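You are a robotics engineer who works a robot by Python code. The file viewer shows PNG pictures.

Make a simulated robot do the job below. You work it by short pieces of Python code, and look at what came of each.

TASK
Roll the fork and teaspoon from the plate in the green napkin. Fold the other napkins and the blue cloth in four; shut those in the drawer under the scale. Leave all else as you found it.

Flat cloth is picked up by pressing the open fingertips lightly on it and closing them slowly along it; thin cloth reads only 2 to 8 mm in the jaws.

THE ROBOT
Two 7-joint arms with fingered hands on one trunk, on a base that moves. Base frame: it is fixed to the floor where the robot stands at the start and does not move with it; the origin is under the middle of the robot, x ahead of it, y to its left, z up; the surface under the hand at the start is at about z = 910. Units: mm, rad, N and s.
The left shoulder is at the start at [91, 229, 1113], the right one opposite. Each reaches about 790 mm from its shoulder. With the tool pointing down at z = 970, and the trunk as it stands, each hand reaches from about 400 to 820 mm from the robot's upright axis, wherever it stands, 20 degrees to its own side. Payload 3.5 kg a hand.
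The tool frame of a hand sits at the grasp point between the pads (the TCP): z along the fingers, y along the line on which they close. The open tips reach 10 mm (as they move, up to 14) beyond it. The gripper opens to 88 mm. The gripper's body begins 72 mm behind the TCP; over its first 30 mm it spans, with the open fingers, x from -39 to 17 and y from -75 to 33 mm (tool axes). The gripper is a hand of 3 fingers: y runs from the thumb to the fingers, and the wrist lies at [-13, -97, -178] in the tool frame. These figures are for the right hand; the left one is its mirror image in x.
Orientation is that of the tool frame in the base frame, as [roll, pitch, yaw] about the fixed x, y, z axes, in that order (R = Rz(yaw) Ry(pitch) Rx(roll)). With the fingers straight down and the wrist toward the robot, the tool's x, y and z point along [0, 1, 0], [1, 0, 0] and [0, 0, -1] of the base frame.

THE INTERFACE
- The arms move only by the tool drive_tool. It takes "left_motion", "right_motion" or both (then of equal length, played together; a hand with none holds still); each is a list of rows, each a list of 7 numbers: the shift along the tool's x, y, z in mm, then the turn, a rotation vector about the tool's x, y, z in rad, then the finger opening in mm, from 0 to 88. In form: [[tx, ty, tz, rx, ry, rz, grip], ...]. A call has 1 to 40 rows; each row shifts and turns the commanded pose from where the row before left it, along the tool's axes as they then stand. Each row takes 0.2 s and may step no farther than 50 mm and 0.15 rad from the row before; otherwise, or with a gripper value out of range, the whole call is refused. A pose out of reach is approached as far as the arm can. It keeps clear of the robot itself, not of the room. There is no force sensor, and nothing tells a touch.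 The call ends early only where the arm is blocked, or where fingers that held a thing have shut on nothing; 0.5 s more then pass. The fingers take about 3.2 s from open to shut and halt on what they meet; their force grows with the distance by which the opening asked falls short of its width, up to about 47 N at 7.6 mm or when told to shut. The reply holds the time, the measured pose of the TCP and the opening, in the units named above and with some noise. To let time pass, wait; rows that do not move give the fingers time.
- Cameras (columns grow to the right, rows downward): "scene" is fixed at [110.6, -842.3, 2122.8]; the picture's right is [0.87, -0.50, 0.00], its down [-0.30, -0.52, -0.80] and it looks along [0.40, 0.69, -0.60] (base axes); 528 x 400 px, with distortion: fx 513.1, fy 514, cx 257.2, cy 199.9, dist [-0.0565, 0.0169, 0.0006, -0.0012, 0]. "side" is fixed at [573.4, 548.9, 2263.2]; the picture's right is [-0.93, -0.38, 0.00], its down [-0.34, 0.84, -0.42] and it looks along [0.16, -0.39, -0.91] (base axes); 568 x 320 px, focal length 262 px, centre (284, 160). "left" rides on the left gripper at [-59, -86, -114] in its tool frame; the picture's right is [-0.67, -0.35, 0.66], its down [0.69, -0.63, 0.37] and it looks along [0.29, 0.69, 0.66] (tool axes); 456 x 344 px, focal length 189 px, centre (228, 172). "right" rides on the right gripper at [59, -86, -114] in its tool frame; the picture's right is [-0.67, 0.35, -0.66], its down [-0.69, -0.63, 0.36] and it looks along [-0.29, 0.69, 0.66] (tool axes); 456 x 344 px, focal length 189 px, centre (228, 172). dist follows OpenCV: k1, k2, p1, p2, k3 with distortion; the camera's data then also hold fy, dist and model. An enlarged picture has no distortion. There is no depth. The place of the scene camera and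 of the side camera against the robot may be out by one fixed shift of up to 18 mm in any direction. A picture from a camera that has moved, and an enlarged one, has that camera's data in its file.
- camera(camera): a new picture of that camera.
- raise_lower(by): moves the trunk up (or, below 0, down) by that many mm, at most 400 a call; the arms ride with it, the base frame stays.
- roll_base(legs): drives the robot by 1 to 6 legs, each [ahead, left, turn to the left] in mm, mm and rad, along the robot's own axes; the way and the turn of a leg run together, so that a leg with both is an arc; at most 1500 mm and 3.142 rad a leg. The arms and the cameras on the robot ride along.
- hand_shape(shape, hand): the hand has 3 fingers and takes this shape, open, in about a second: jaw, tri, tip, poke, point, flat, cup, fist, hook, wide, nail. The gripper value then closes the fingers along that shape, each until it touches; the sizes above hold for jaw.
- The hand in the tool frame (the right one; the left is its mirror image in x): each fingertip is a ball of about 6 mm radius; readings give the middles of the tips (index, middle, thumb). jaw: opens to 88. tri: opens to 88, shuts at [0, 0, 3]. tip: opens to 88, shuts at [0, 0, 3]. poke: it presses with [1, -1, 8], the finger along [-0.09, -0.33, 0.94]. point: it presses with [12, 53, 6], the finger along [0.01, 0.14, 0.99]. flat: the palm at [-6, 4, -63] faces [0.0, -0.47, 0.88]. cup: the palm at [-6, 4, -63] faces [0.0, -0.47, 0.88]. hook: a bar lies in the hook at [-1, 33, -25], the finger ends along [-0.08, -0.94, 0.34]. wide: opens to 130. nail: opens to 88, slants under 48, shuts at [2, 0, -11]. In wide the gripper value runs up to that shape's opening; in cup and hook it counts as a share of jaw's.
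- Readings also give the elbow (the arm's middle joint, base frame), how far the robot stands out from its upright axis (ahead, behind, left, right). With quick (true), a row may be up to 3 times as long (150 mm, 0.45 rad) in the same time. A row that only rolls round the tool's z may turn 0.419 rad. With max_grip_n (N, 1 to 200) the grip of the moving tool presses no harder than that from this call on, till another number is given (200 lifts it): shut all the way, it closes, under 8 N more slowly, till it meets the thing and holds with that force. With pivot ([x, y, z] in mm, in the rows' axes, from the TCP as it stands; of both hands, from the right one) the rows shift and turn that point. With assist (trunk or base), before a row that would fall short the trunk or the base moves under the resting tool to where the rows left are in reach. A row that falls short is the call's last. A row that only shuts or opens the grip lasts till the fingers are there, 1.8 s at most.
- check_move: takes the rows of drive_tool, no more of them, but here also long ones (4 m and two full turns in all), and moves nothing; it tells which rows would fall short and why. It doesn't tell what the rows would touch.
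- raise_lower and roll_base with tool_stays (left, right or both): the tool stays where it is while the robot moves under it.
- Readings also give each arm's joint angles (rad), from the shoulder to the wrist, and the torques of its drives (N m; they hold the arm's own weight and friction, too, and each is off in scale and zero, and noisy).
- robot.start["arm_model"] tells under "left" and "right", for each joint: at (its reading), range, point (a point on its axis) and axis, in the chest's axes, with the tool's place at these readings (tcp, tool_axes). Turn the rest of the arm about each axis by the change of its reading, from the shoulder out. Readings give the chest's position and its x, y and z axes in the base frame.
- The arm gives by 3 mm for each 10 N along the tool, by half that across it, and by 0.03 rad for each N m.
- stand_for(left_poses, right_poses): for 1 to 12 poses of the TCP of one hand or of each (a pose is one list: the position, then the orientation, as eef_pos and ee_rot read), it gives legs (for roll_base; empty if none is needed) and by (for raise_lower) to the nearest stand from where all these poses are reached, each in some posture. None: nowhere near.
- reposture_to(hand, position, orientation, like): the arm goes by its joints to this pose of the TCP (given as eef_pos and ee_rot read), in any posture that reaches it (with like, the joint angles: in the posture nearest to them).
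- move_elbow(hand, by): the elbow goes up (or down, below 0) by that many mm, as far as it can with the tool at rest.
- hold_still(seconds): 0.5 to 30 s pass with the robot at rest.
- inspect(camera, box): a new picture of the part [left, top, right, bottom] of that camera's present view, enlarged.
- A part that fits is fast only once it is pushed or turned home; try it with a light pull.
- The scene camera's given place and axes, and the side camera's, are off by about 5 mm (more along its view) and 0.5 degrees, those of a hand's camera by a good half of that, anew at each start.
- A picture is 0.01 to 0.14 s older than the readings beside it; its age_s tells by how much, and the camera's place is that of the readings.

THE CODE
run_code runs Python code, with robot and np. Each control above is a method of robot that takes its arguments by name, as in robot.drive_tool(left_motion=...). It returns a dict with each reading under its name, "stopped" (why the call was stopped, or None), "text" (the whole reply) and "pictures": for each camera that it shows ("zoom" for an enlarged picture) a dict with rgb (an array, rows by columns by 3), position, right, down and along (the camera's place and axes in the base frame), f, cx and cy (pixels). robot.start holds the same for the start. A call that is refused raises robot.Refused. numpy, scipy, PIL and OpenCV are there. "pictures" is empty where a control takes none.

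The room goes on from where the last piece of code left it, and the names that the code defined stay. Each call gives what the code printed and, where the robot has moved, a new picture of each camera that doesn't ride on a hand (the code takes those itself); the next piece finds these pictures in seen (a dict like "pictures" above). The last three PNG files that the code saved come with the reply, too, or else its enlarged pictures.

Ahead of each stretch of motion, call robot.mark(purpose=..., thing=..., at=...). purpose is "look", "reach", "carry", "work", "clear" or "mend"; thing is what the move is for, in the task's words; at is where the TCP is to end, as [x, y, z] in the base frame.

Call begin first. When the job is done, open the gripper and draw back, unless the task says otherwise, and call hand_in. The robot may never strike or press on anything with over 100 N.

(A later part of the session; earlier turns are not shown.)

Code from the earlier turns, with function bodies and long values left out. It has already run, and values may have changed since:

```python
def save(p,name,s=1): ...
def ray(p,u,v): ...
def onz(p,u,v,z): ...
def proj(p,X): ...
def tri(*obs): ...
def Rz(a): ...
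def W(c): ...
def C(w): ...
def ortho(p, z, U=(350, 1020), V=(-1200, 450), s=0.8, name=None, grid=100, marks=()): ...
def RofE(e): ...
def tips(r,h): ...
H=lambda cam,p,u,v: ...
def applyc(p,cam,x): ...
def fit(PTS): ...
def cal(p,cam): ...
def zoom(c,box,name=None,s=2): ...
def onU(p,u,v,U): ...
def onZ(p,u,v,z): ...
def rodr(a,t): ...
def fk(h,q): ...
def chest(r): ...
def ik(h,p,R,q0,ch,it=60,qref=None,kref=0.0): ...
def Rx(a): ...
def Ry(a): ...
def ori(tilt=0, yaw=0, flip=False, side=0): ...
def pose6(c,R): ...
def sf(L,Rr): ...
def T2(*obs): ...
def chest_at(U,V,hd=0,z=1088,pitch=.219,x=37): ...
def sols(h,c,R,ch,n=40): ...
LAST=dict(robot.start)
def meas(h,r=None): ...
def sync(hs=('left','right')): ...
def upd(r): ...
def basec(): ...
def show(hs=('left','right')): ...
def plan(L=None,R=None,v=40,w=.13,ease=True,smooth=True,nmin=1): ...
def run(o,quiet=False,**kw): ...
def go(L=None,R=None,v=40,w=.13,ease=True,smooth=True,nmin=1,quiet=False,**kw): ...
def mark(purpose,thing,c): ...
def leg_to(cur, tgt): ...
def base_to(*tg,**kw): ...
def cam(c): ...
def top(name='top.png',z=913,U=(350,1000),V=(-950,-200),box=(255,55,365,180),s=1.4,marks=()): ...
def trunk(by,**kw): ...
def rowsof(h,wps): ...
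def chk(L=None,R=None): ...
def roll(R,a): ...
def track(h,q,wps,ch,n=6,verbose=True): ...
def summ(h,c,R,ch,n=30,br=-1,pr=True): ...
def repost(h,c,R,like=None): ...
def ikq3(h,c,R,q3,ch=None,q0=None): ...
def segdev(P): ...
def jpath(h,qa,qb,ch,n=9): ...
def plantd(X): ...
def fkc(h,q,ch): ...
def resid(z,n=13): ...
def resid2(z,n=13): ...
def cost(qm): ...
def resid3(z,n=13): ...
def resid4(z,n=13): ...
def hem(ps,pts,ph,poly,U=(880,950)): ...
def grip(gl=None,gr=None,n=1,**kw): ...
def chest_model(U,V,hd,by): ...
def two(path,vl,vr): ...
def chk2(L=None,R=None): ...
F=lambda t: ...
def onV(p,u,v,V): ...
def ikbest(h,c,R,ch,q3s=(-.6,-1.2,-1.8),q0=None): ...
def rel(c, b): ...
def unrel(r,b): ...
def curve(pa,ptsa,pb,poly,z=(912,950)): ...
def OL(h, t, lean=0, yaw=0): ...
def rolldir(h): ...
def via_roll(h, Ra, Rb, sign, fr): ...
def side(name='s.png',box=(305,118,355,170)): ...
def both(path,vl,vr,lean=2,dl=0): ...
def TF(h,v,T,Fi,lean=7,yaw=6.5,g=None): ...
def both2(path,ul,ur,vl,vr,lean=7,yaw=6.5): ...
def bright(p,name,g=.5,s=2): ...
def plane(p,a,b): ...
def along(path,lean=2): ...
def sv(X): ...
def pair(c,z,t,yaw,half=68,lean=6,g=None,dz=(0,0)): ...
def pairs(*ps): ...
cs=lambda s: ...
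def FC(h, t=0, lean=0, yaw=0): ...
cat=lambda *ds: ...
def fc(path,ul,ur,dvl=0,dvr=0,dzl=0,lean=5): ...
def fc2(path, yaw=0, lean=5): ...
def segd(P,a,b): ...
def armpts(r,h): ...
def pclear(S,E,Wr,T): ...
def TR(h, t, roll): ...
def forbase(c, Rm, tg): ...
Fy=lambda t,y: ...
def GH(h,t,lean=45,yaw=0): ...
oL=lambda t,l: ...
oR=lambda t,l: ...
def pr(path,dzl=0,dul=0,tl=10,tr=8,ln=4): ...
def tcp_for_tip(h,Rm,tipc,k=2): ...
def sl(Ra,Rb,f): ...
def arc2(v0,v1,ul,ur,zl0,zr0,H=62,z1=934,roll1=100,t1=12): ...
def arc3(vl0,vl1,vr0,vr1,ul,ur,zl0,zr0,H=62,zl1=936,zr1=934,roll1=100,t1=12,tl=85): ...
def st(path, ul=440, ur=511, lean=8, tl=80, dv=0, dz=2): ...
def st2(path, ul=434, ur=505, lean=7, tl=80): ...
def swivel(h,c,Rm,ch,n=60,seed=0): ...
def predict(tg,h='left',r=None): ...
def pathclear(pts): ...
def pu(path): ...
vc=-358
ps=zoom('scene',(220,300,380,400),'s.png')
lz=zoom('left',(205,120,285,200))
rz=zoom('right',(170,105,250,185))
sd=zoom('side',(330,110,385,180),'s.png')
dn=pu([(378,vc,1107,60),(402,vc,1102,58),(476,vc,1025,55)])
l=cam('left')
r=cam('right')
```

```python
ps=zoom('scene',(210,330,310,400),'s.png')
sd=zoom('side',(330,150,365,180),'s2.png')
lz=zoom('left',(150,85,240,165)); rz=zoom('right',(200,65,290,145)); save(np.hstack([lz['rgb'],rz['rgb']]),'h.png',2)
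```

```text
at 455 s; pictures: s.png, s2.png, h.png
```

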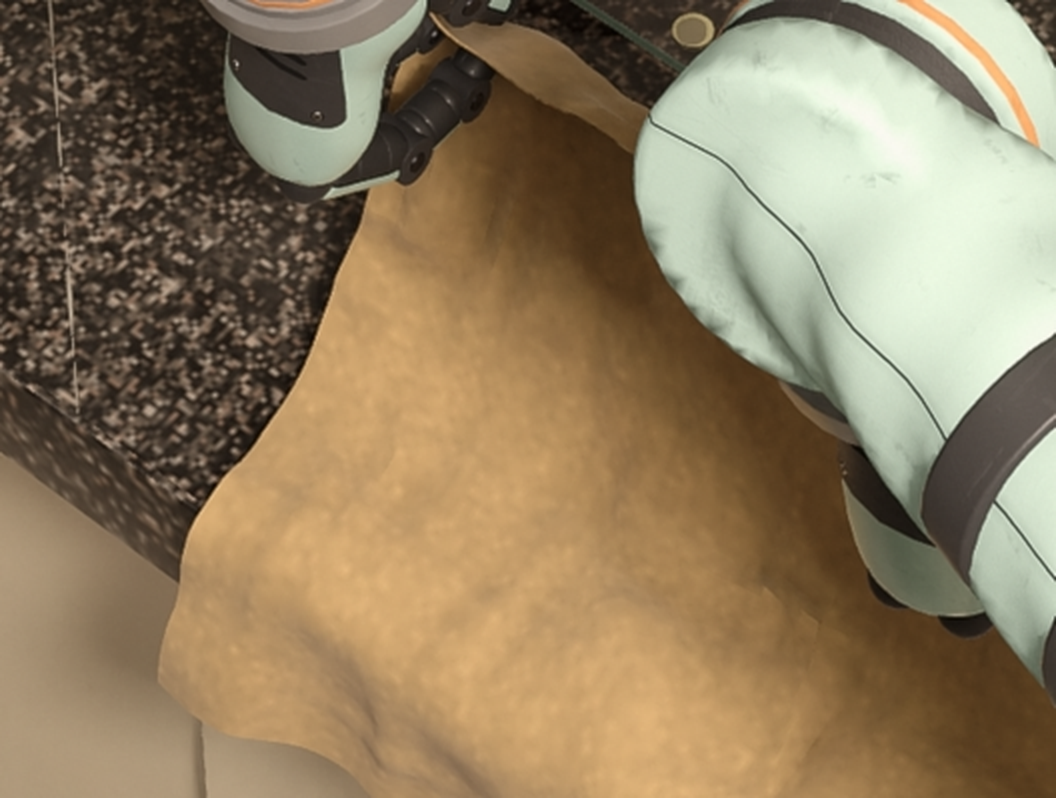

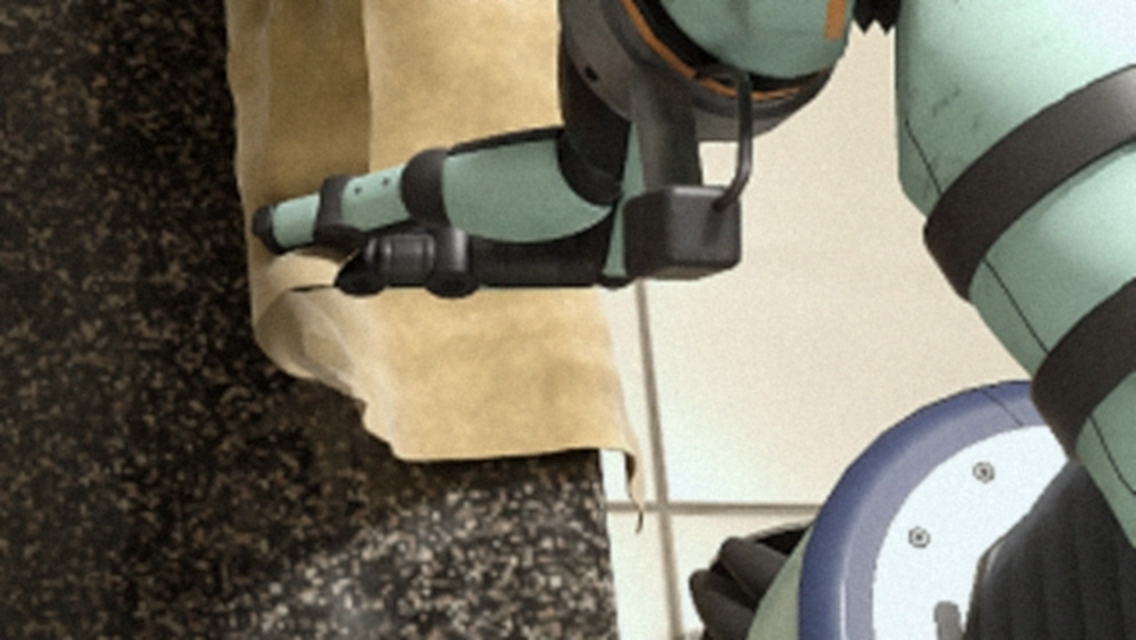

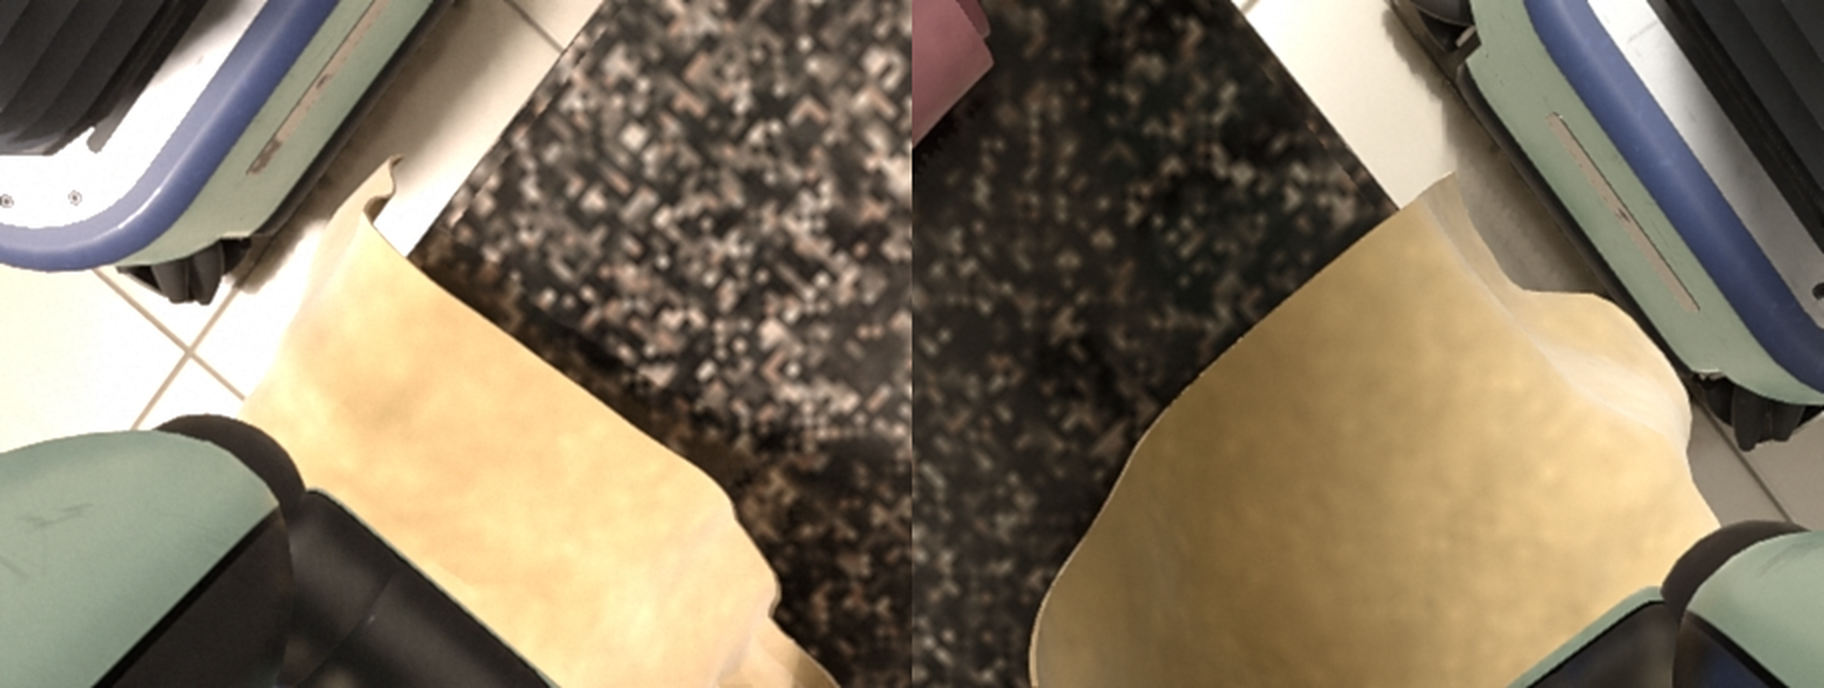

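```python
print(T2((ps,160,685),(sd,638,531)),T2((ps,160,685),(lz,402,156)))
for z in (865,875,885,900): print(onZ(rz,(1455-912)/2,172/2,z))
print(onZ(lz,410/2,258/2,912),onZ(rz,(1400-912)/2,208/2,912))
```

```text
(array([ 363.26, -251.19,  860.14]), [0.2, 0.2]) (array([ 361.85, -252.27,  862.85]), [0.1, 0.1])
[ 364.09 -494.03  865.  ]
[ 366.51 -494.61  875.  ]
[ 368.92 -495.2   885.  ]
[ 372.54 -496.07  900.  ]
[ 383.35 -254.26  912.  ] [ 384.28 -498.46  912.  ]
at 455 s; pictures: none, as the robot has not moved
```

```python
dn=pu([(515,vc-4,1008,55),(542,vc-6,1004,55)])
print(chk2(**dn))
go(**dn,v=9)
ps=zoom('scene',(210,330,310,400),'s.png')
sd=zoom('side',(330,150,365,180))
lz=zoom('left',(130,55,240,165)); rz=zoom('right',(200,35,310,145)); save(np.hstack([lz['rgb'],rz['rgb']]),'h.png',2)
p=top('top.png',z=913,U=(300,620),V=(-650,-150),s=2,box=(300,100,375,180))
```

```text
True
t 457.6 stopped None base [ -98.97 -366.75   -0.01] chest [ -91.65 -368.07 1188.2 ] pitch 0.101
  left [ 544.22 -265.24 1003.4 ] off [ 2.22  0.76 -0.6 ] ang 0.002 g 0.0 q [ 1.59  0.66 -1.35  1.29  1.82 -1.56 -1.68] elb [ 260.  -62. 1209.]
  right [ 542.55 -461.37 1003.7 ] off [ 0.55  0.63 -0.3 ] ang 0.004 g 0.0 q [ 1.57  0.61 -1.31  1.26  1.8  -1.61 -1.67] elb [ 259. -666. 1201.]
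at 458 s; pictures: scene, side, s.png, h.png, top.png
```

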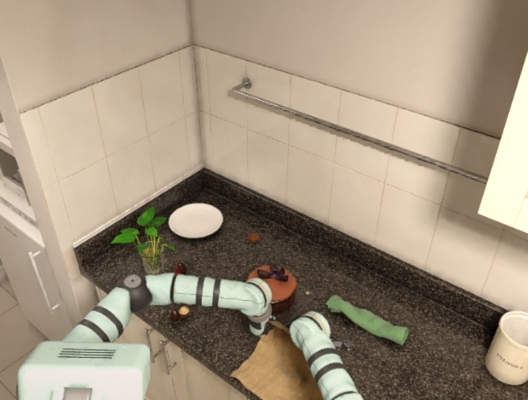

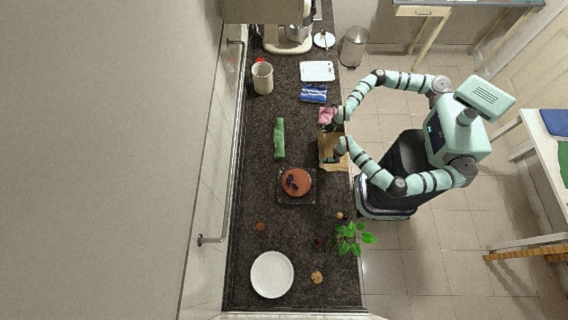

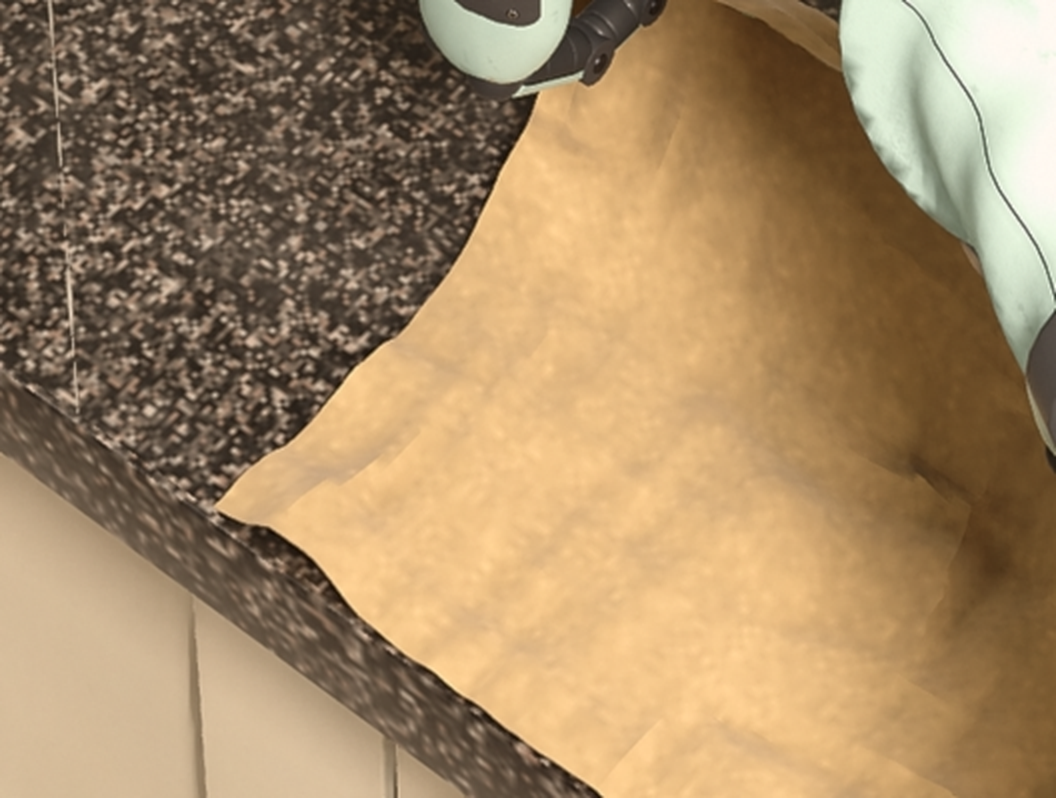

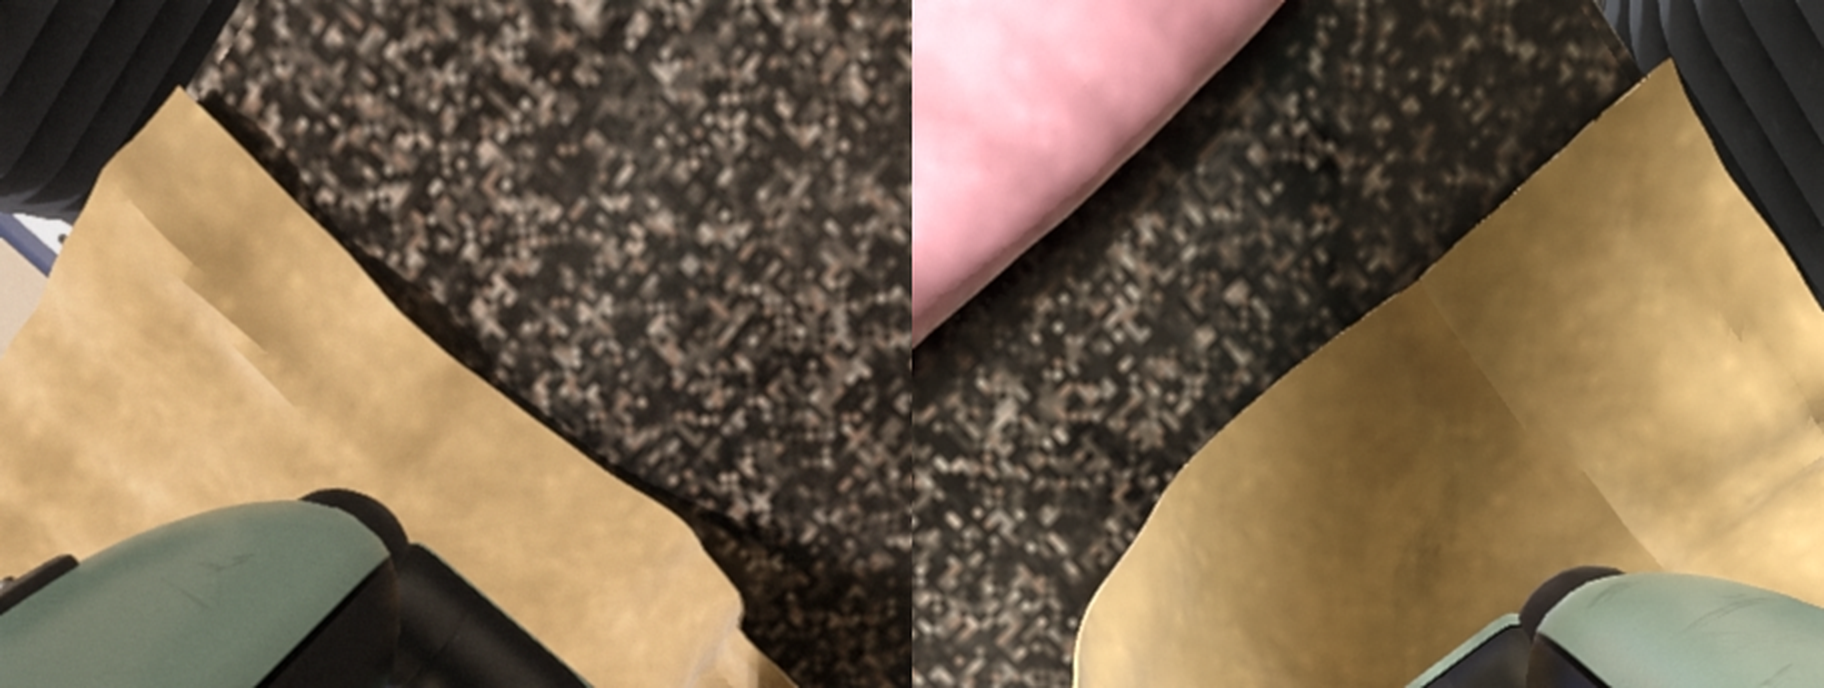

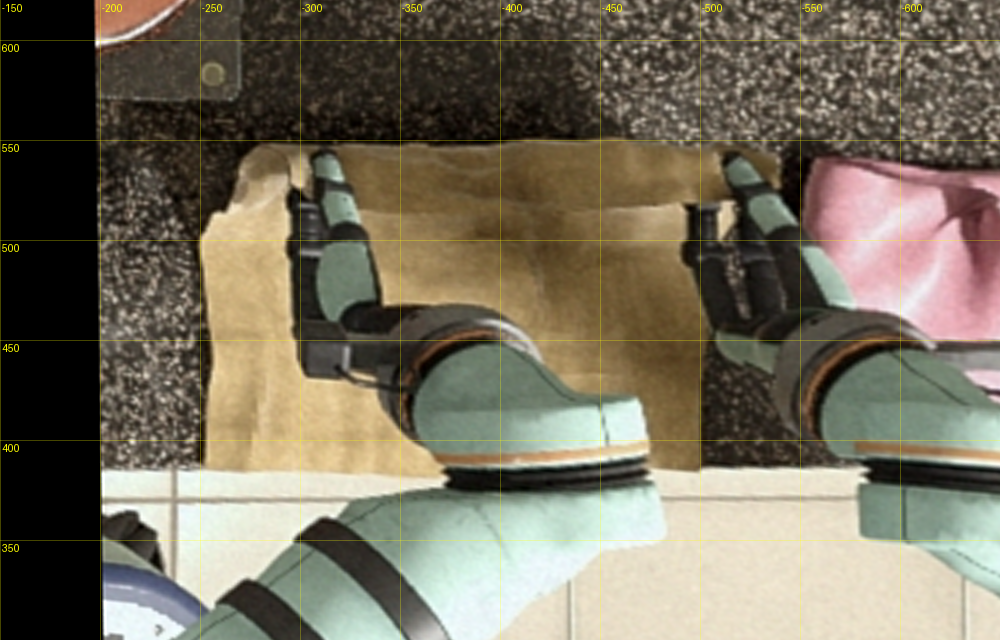

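```python
dn=pu([(500,-370,1008,54),(455,-375,990,50),(420,-377,960,44),(404,-377,937,38)])
print(chk2(**dn))
mark('work','tan napkin',(404,-279,937))
go(**dn,v=18)
ps=zoom('scene',(210,320,330,400),'s.png')
l=cam('left'); r=cam('right'); save(np.hstack([l['rgb'],r['rgb']]),'h.png',2)
p=top('top.png',z=913,U=(300,620),V=(-650,-150),s=2,box=(300,100,375,180))
```

```text
True
t 460.3 stopped None base [ -98.97 -366.75   -0.01] chest [ -92.17 -368.3  1188.1 ] pitch 0.101
  left [ 405.47 -278.19  936.3 ] off [ 1.47  0.81 -0.7 ] ang 0.006 g 0.0 q [ 1.54  0.75 -1.46  1.68  2.01 -1.61 -1.4 ] elb [ 253.  -34. 1200.]
  right [ 404.61 -475.28  936.9 ] off [ 0.61 -0.28 -0.1 ] ang 0.007 g 0.0 q [ 1.48  0.77 -1.39  1.7   2.01 -1.67 -1.42] elb [ 243. -718. 1188.]
at 460 s; pictures: scene, side, s.png, h.png, top.png
```

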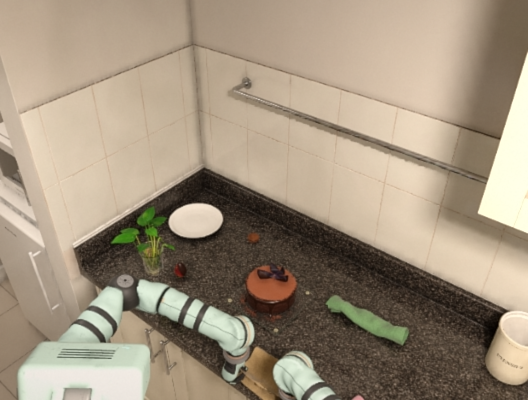

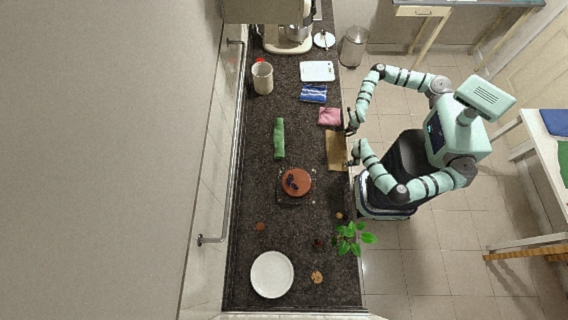

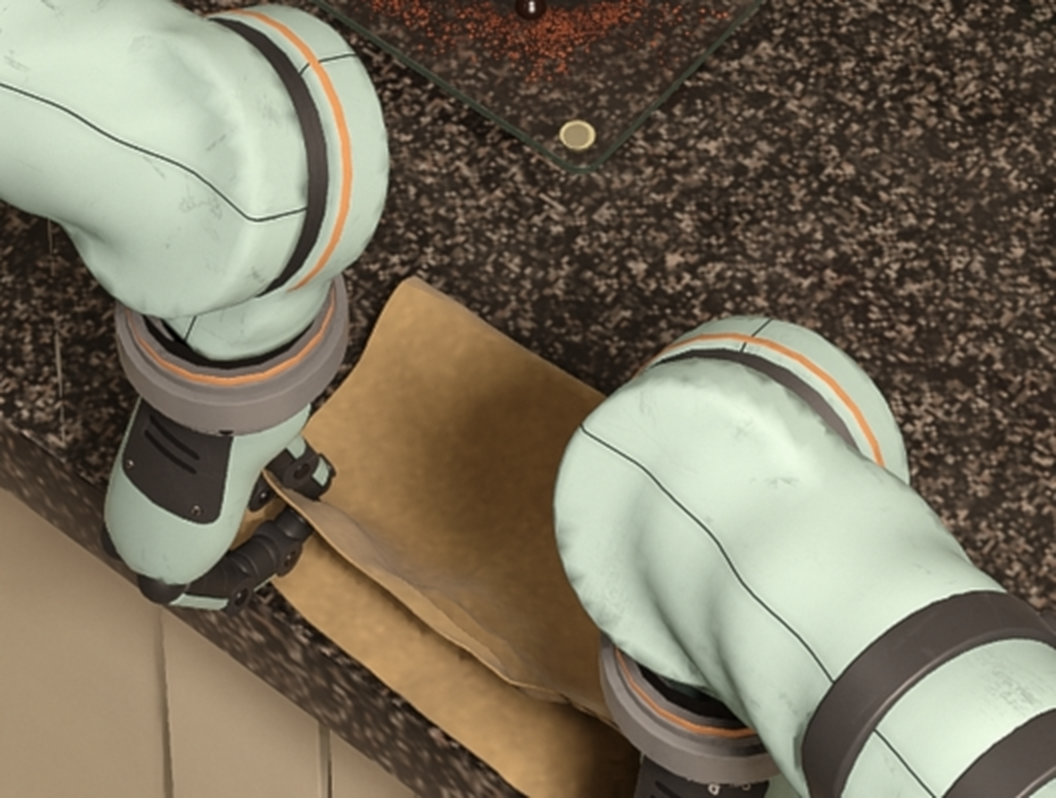

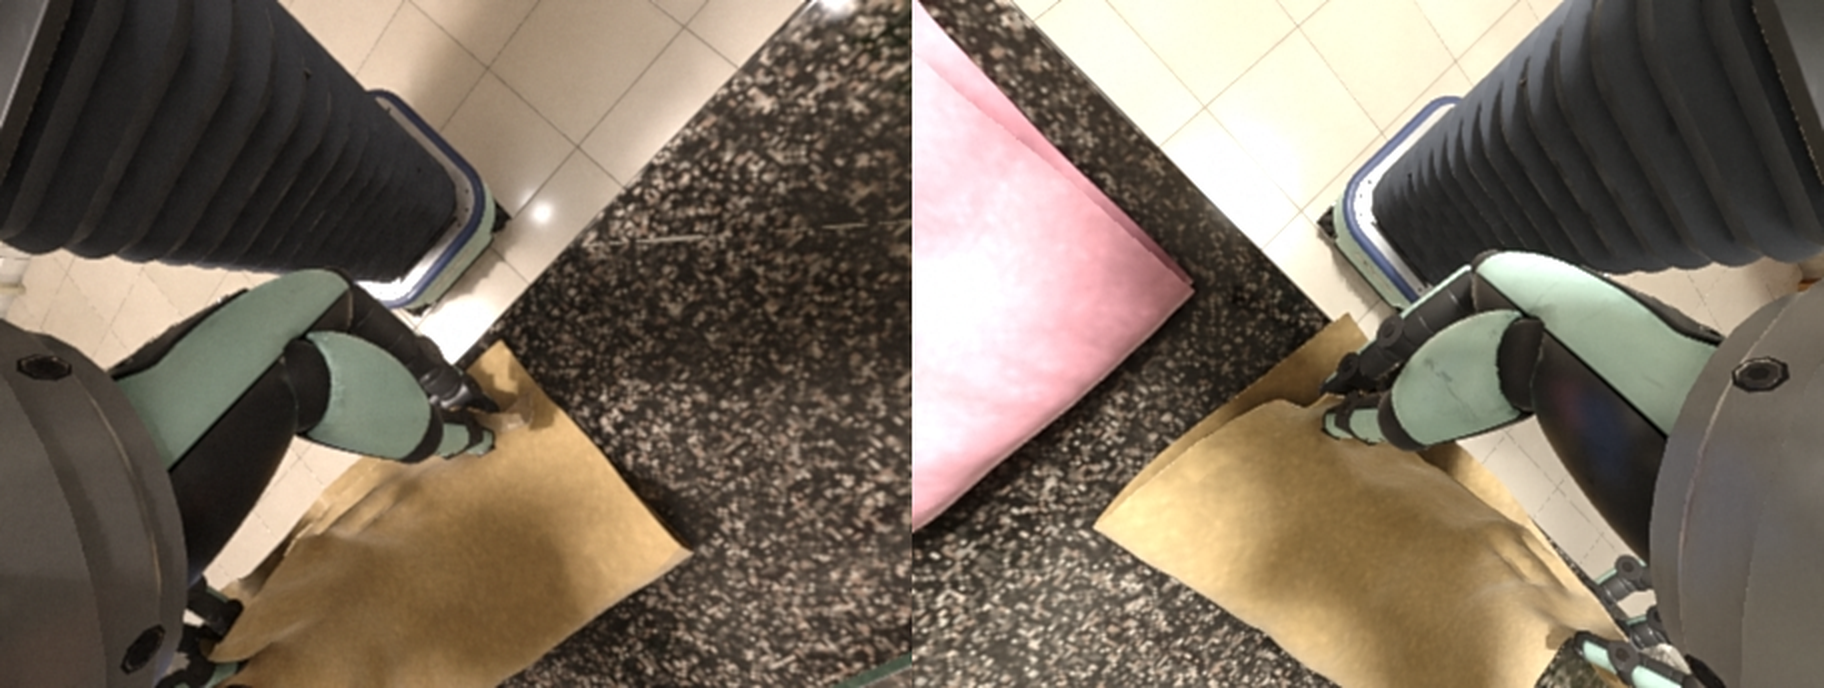

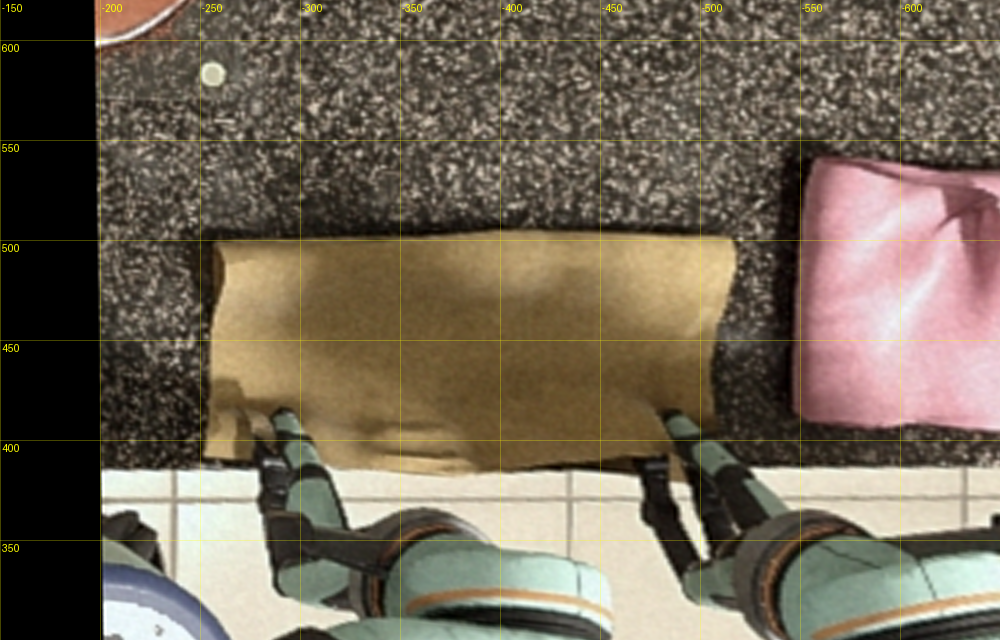

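```python
mark('clear','tan napkin',(395,-279,955))
go(L=[((411,-279,938),F(32),26)],R=[((405,-475,938),F(32),26)],nmin=5,quiet=True)
go(L=[((404,-279,941),F(14),34),((396,-279,952),F(2),36)],R=[((400,-475,941),F(14),34),((392,-475,952),F(2),36)],v=8,w=.1)
ps=zoom('scene',(210,320,330,400),'s.png')
l=cam('left'); r=cam('right'); save(np.hstack([l['rgb'],r['rgb']]),'h.png',2)
p=top('top.png',z=913,U=(300,620),V=(-650,-150),s=2,box=(300,100,375,180))
```

```text
t 463.5 stopped None base [ -98.97 -366.75   -0.01] chest [ -90.9  -368.36 1187.4 ] pitch 0.103
  left [ 398.14 -279.12  950.7 ] off [ 2.14 -0.12 -1.3 ] ang 0.004 g 35.1 q [ 1.46  0.47 -1.19  0.99  2.86 -2.5  -1.28] elb [ 264. -106. 1154.]
  right [ 394.47 -475.44  950.  ] off [ 2.47 -0.44 -2.  ] ang 0.011 g 34.5 q [ 1.4   0.48 -1.09  1.04  2.86 -2.62 -1.17] elb [ 257. -647. 1140.]
at 463 s; pictures: scene, side, s.png, h.png, top.png
```

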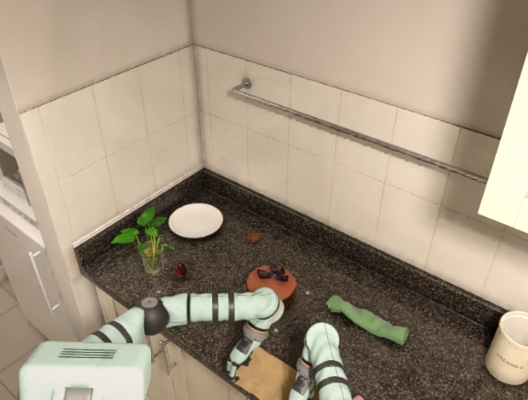

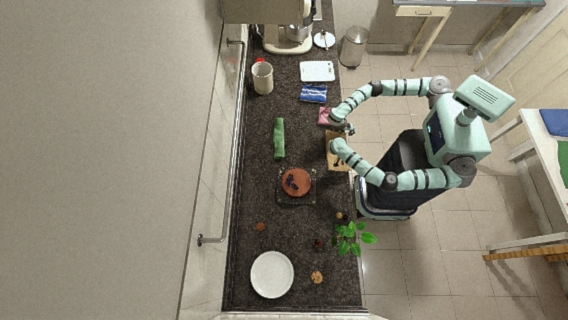

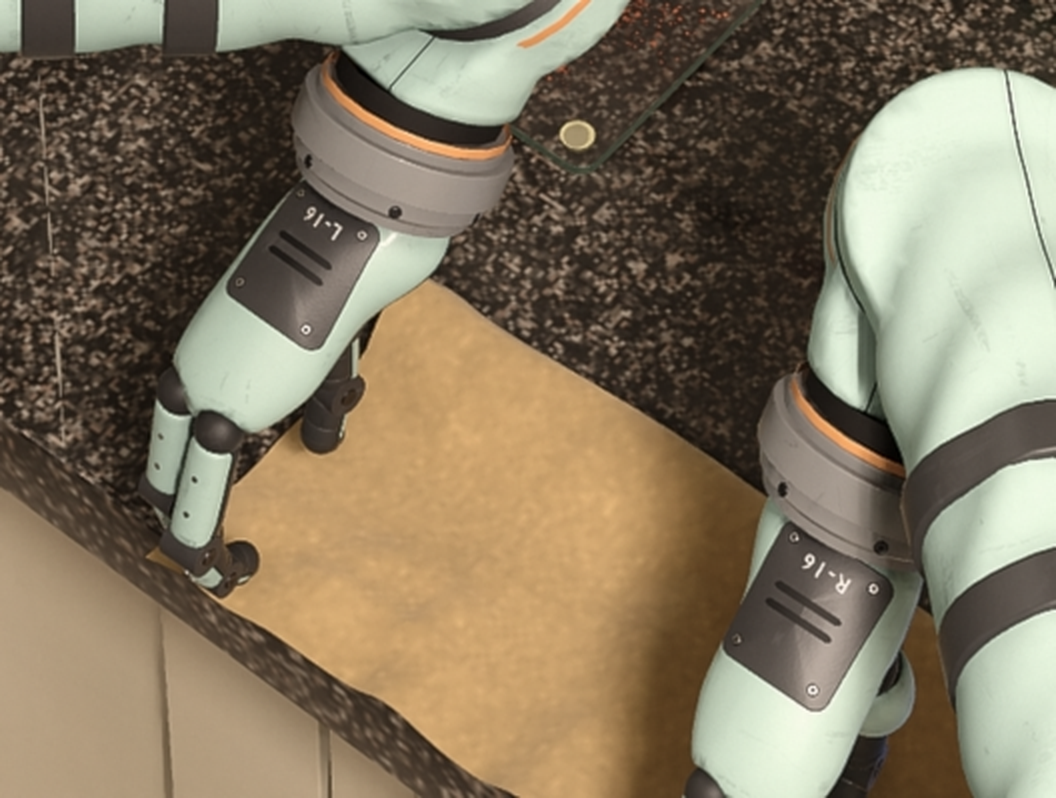

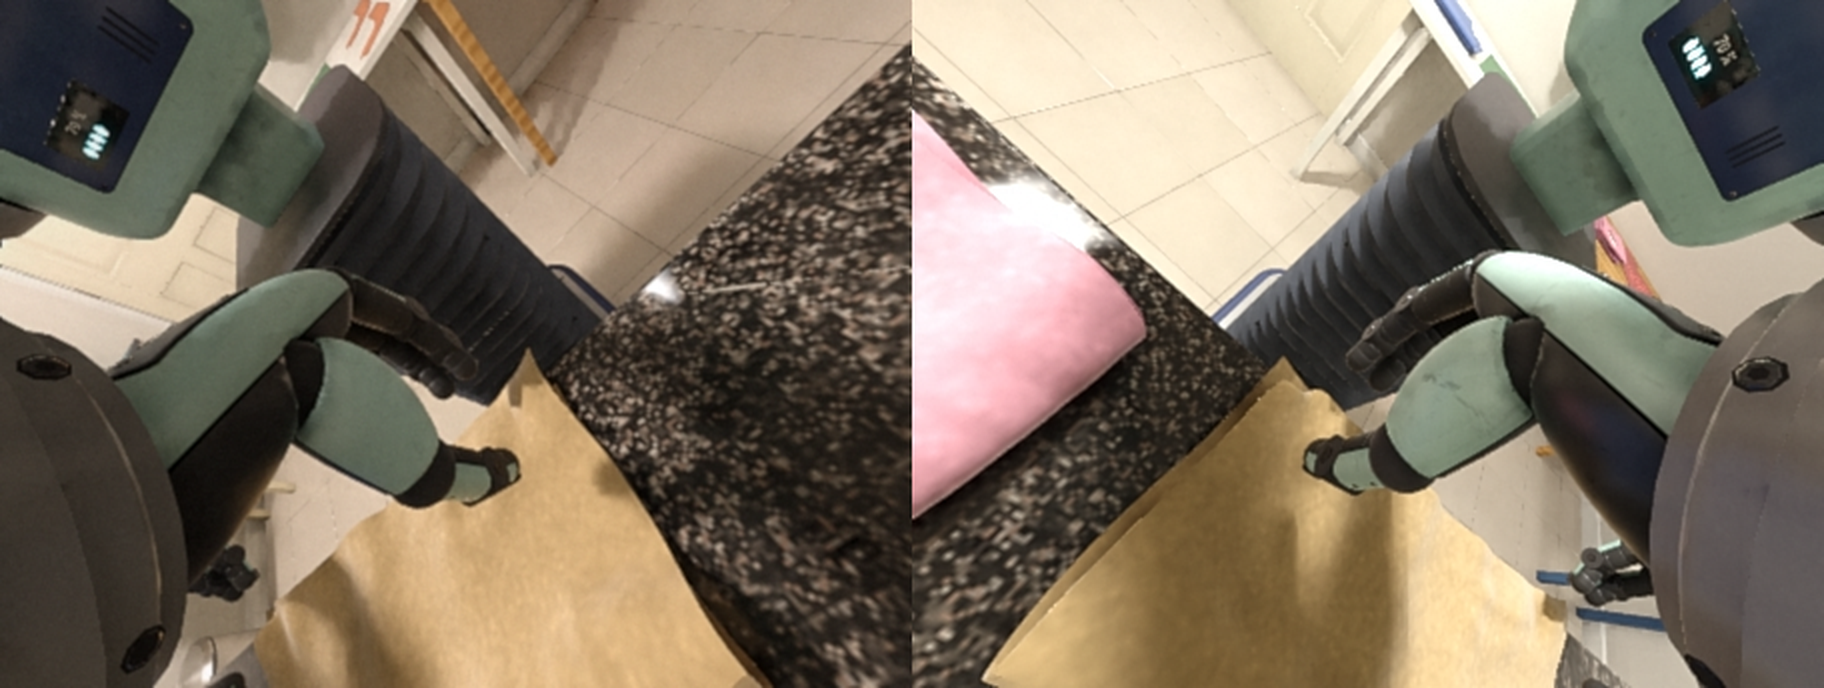

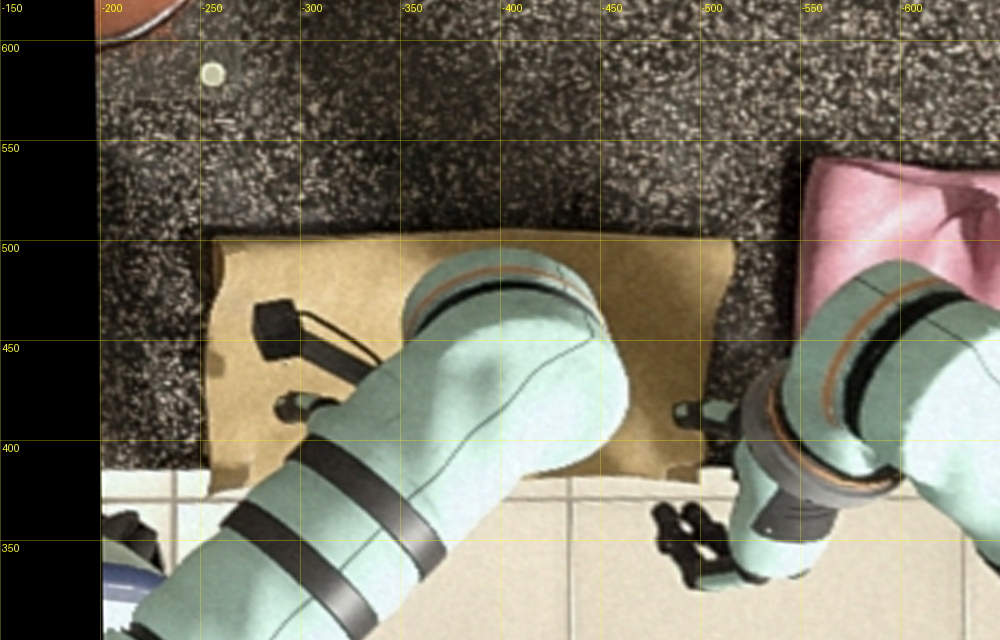

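```python
sync()
Rr=F(8)
a0=tcp_for_tip('right',Rr,(420,-478,932)); a1=tcp_for_tip('right',Rr,(420,-478,919)); a2=tcp_for_tip('right',Rr,(397,-478,919)); a3=a2+[0,0,22]
print(a0,a1,a2)
print(chk2(R=[(a0,Rr),(a1,Rr),(a2,Rr),(a3,Rr)]))
mark('work','tan napkin',a2)
go(L=[((400,-280,985),F(10))],R=[(a0,Rr),(a1,Rr)],v=12,quiet=True)
go(R=[(a2,Rr)],v=6)
print(C(tips(LAST,'right')))
l=cam('left'); r=cam('right'); save(np.hstack([l['rgb'],r['rgb']]),'h.png',2)
p=top('top.png',z=913,U=(300,620),V=(-650,-150),s=2,box=(300,100,375,180))
```

```text
[ 395.92 -478.1   931.64] [ 395.92 -478.1   918.64] [ 372.92 -478.1   918.64]
True
t 466.5 stopped None base [ -98.97 -366.75   -0.01] chest [ -91.94 -368.28 1188.3 ] pitch 0.101
  right [ 370.8  -477.89  920.5 ] off [-2.11  0.21  1.86] ang 0.012 g 34.5 q [ 1.3   0.56 -1.09  1.28  2.62 -2.39 -1.25] elb [ 246. -677. 1121.]
[[ 348.01 -482.59  914.25]
 [ 347.48 -468.79  914.48]
 [ 394.89 -477.8   920.57]]
at 466 s; pictures: scene, side, h.png, top.png
```

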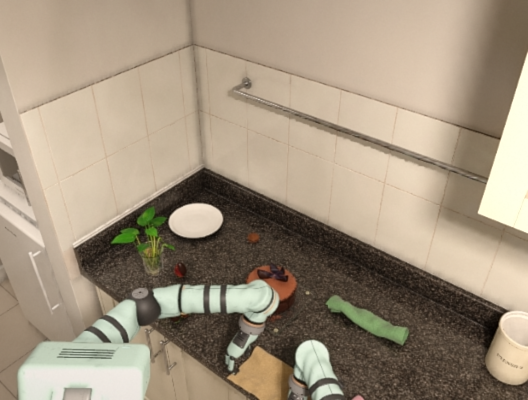

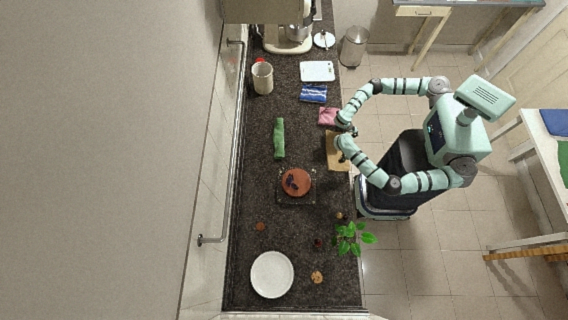

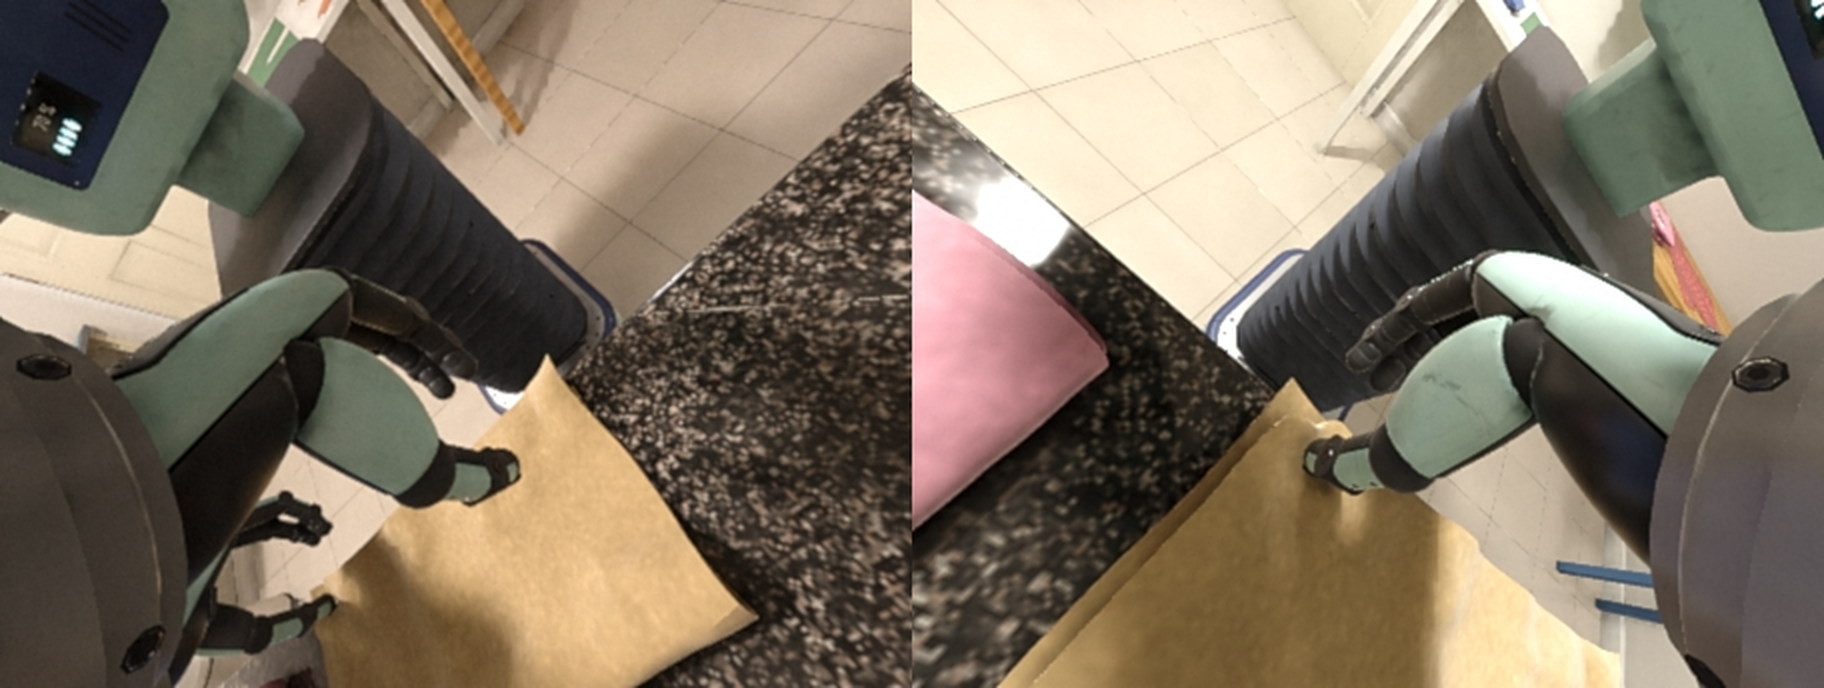

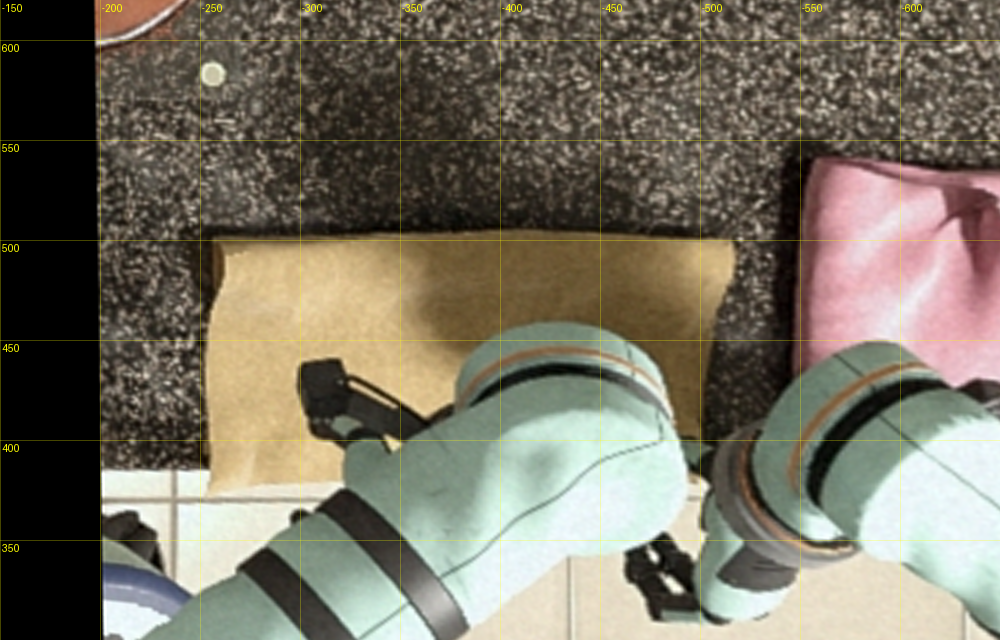

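```python
b0=tcp_for_tip('right',Rr,(408,-478,925)); b1=tcp_for_tip('right',Rr,(419,-478,923)); b2=tcp_for_tip('right',Rr,(419,-478,915.7)); b3=tcp_for_tip('right',Rr,(397,-478,915.7))
mark('mend','tan napkin',b3)
go(R=[(b0,Rr),(b1,Rr),(b2,Rr)],v=8,quiet=True); print(C(tips(LAST,'right'))[2])
go(R=[(b3,Rr)],v=6)
print(C(tips(LAST,'right')))
r=cam('right'); save(r['rgb'],'h.png',2)
p=top('top.png',z=913,U=(300,620),V=(-650,-150),s=2,box=(300,100,375,180))
```

```text
[ 417.31 -477.73  917.31]
t 469.3 stopped None base [ -98.97 -366.75   -0.01] chest [ -91.94 -368.28 1188.3 ] pitch 0.101
  right [ 371.16 -478.35  917.7 ] off [-1.75 -0.25  2.36] ang 0.011 g 35.1 q [ 1.3   0.56 -1.1   1.28  2.61 -2.38 -1.26] elb [ 245. -676. 1120.]
[[ 348.39 -483.1   911.43]
 [ 347.84 -469.3   911.59]
 [ 396.68 -478.03  917.7 ]]
at 469 s; pictures: scene, side, h.png, top.png
```

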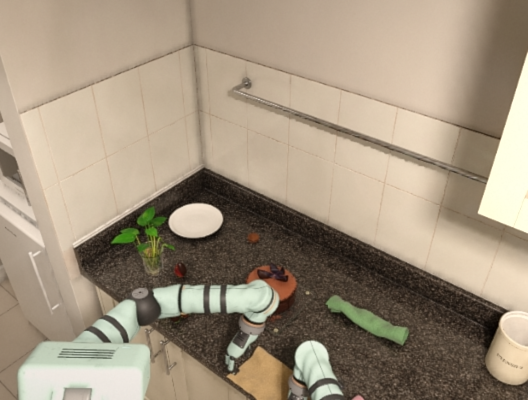

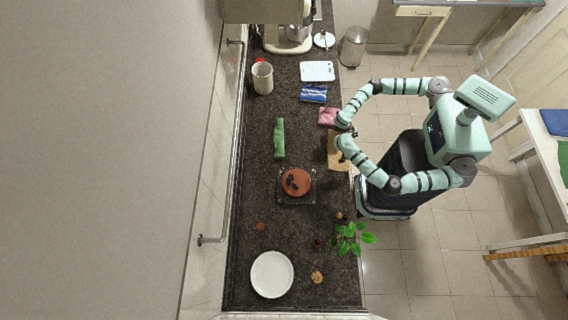

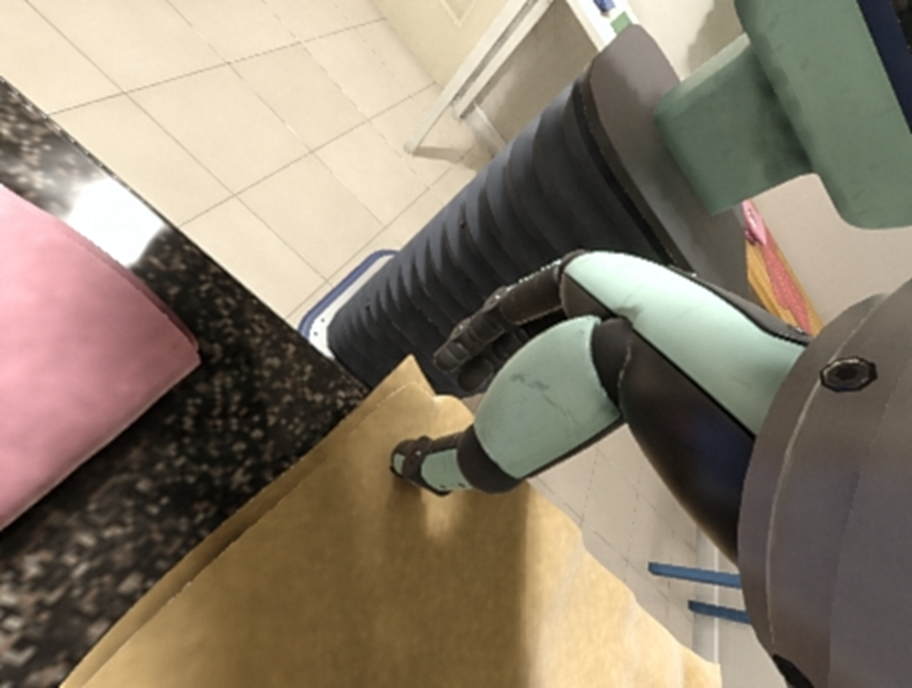

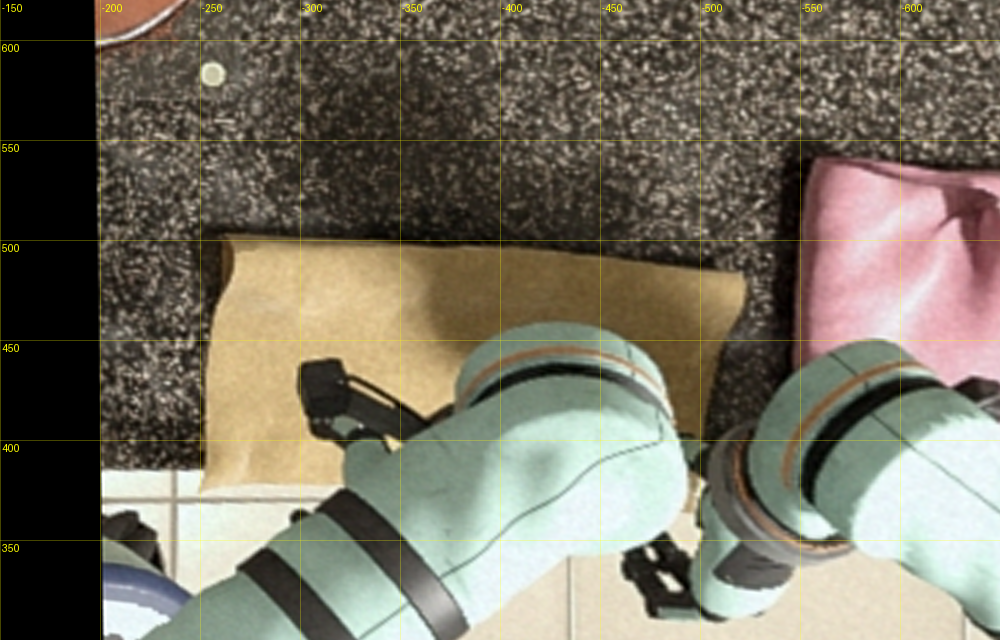

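```python
print('lower',onZ(r,412/2,355/2,910),onZ(r,412/2,355/2,905),'top',onZ(r,404/2,387/2,916),'edge',onZ(r,368/2,392/2,911),'right edge',onZ(r,200/2,575/2,915),onZ(r,75/2,685/2,918))
Q90=TR('right',90,0)
mv=dict(R=[((368,-480,945),TR('right',14,168),40),((345,-495,965),TR('right',40,110),46),((325,-490,930),TR('right',78,35),46),((338,-478,906),Q90,46)],
        L=[((405,-290,995),TR('left',12,168),36),((430,-340,1000),TR('left',8,125),36),((455,-420,985),TR('left',5,95),36),((463,-480,950),oL(0,4),36)])
nx=dict(R=[((371,-478,906),Q90),((371,-478,914),Q90),((371,-478,914),Q90)],L=[((463,-486,935),oL(0,4)),((463,-486,935),oL(0,4)),((463,-486,920),oL(0,4))])
print(chk2(**mv),chk2(**cat(mv,nx)))
for h,k in (('left','L'),('right','R')): print(track(h,LAST[h+'_joint angles'],mv[k],chest(LAST))[1:])
```

```text
lower [ 357.98 -498.86  910.  ] [ 354.76 -497.52  905.  ] top [ 374.71 -495.69  916.  ] edge [ 383.49 -504.46  911.  ] right edge [ 450.76 -511.27  915.  ] [ 474.39 -517.54  918.  ]
True True
   left [ 405 -290  995] [ 1.45  0.57 -1.07  1.2   2.66 -2.29 -1.15] err 0 0.00 elb [ 263.  -78. 1168.] wr [ 463. -282. 1189.]
   left [ 430 -340 1000] [ 1.4   0.55 -0.97  1.17  2.4  -1.78 -0.81] err 0 0.00 elb [ 260.  -75. 1152.] wr [ 471. -268. 1185.]
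   left [ 455 -420  985] [ 1.42  0.42 -1.02  1.11  2.07 -1.36 -0.46] err 0 0.00 elb [ 264. -116. 1145.] wr [ 461. -325. 1164.]
   left [ 463 -480  950] [ 1.45  0.21 -1.05  0.84  1.99 -1.24 -0.48] err 0 0.00 elb [ 259. -181. 1135.] wr [ 463. -383. 1128.]
(np.float64(0.3053563916898151), np.float64(0.11436267317475624))
   right [ 368 -480  945] [ 1.26  0.66 -1.    1.47  2.48 -2.21 -1.13] err 0 0.00 elb [ 237. -709. 1121.] wr [ 420. -488. 1141.]
   right [ 345 -495  965] [ 0.67  0.87 -0.54  2.21  1.51 -1.45 -0.62] err 0 0.00 elb [ 120. -810. 1034.] wr [ 265. -582. 1130.]
   right [ 325 -490  930] [-0.17  0.33 -0.48  2.05  0.62  0.32 -1.27] err 0 0.00 elb [-116. -694.  900.] wr [ 136. -556.  897.]
   right [ 338 -478  906] [-0.    0.2  -0.64  1.6   0.37  1.19 -1.09] err 0 0.00 elb [ -64. -653.  886.] wr [ 160. -491.  809.]
(np.float64(0.2443054601097444), np.float64(0.20167680733111926))
at 469 s; pictures: scene, side
```

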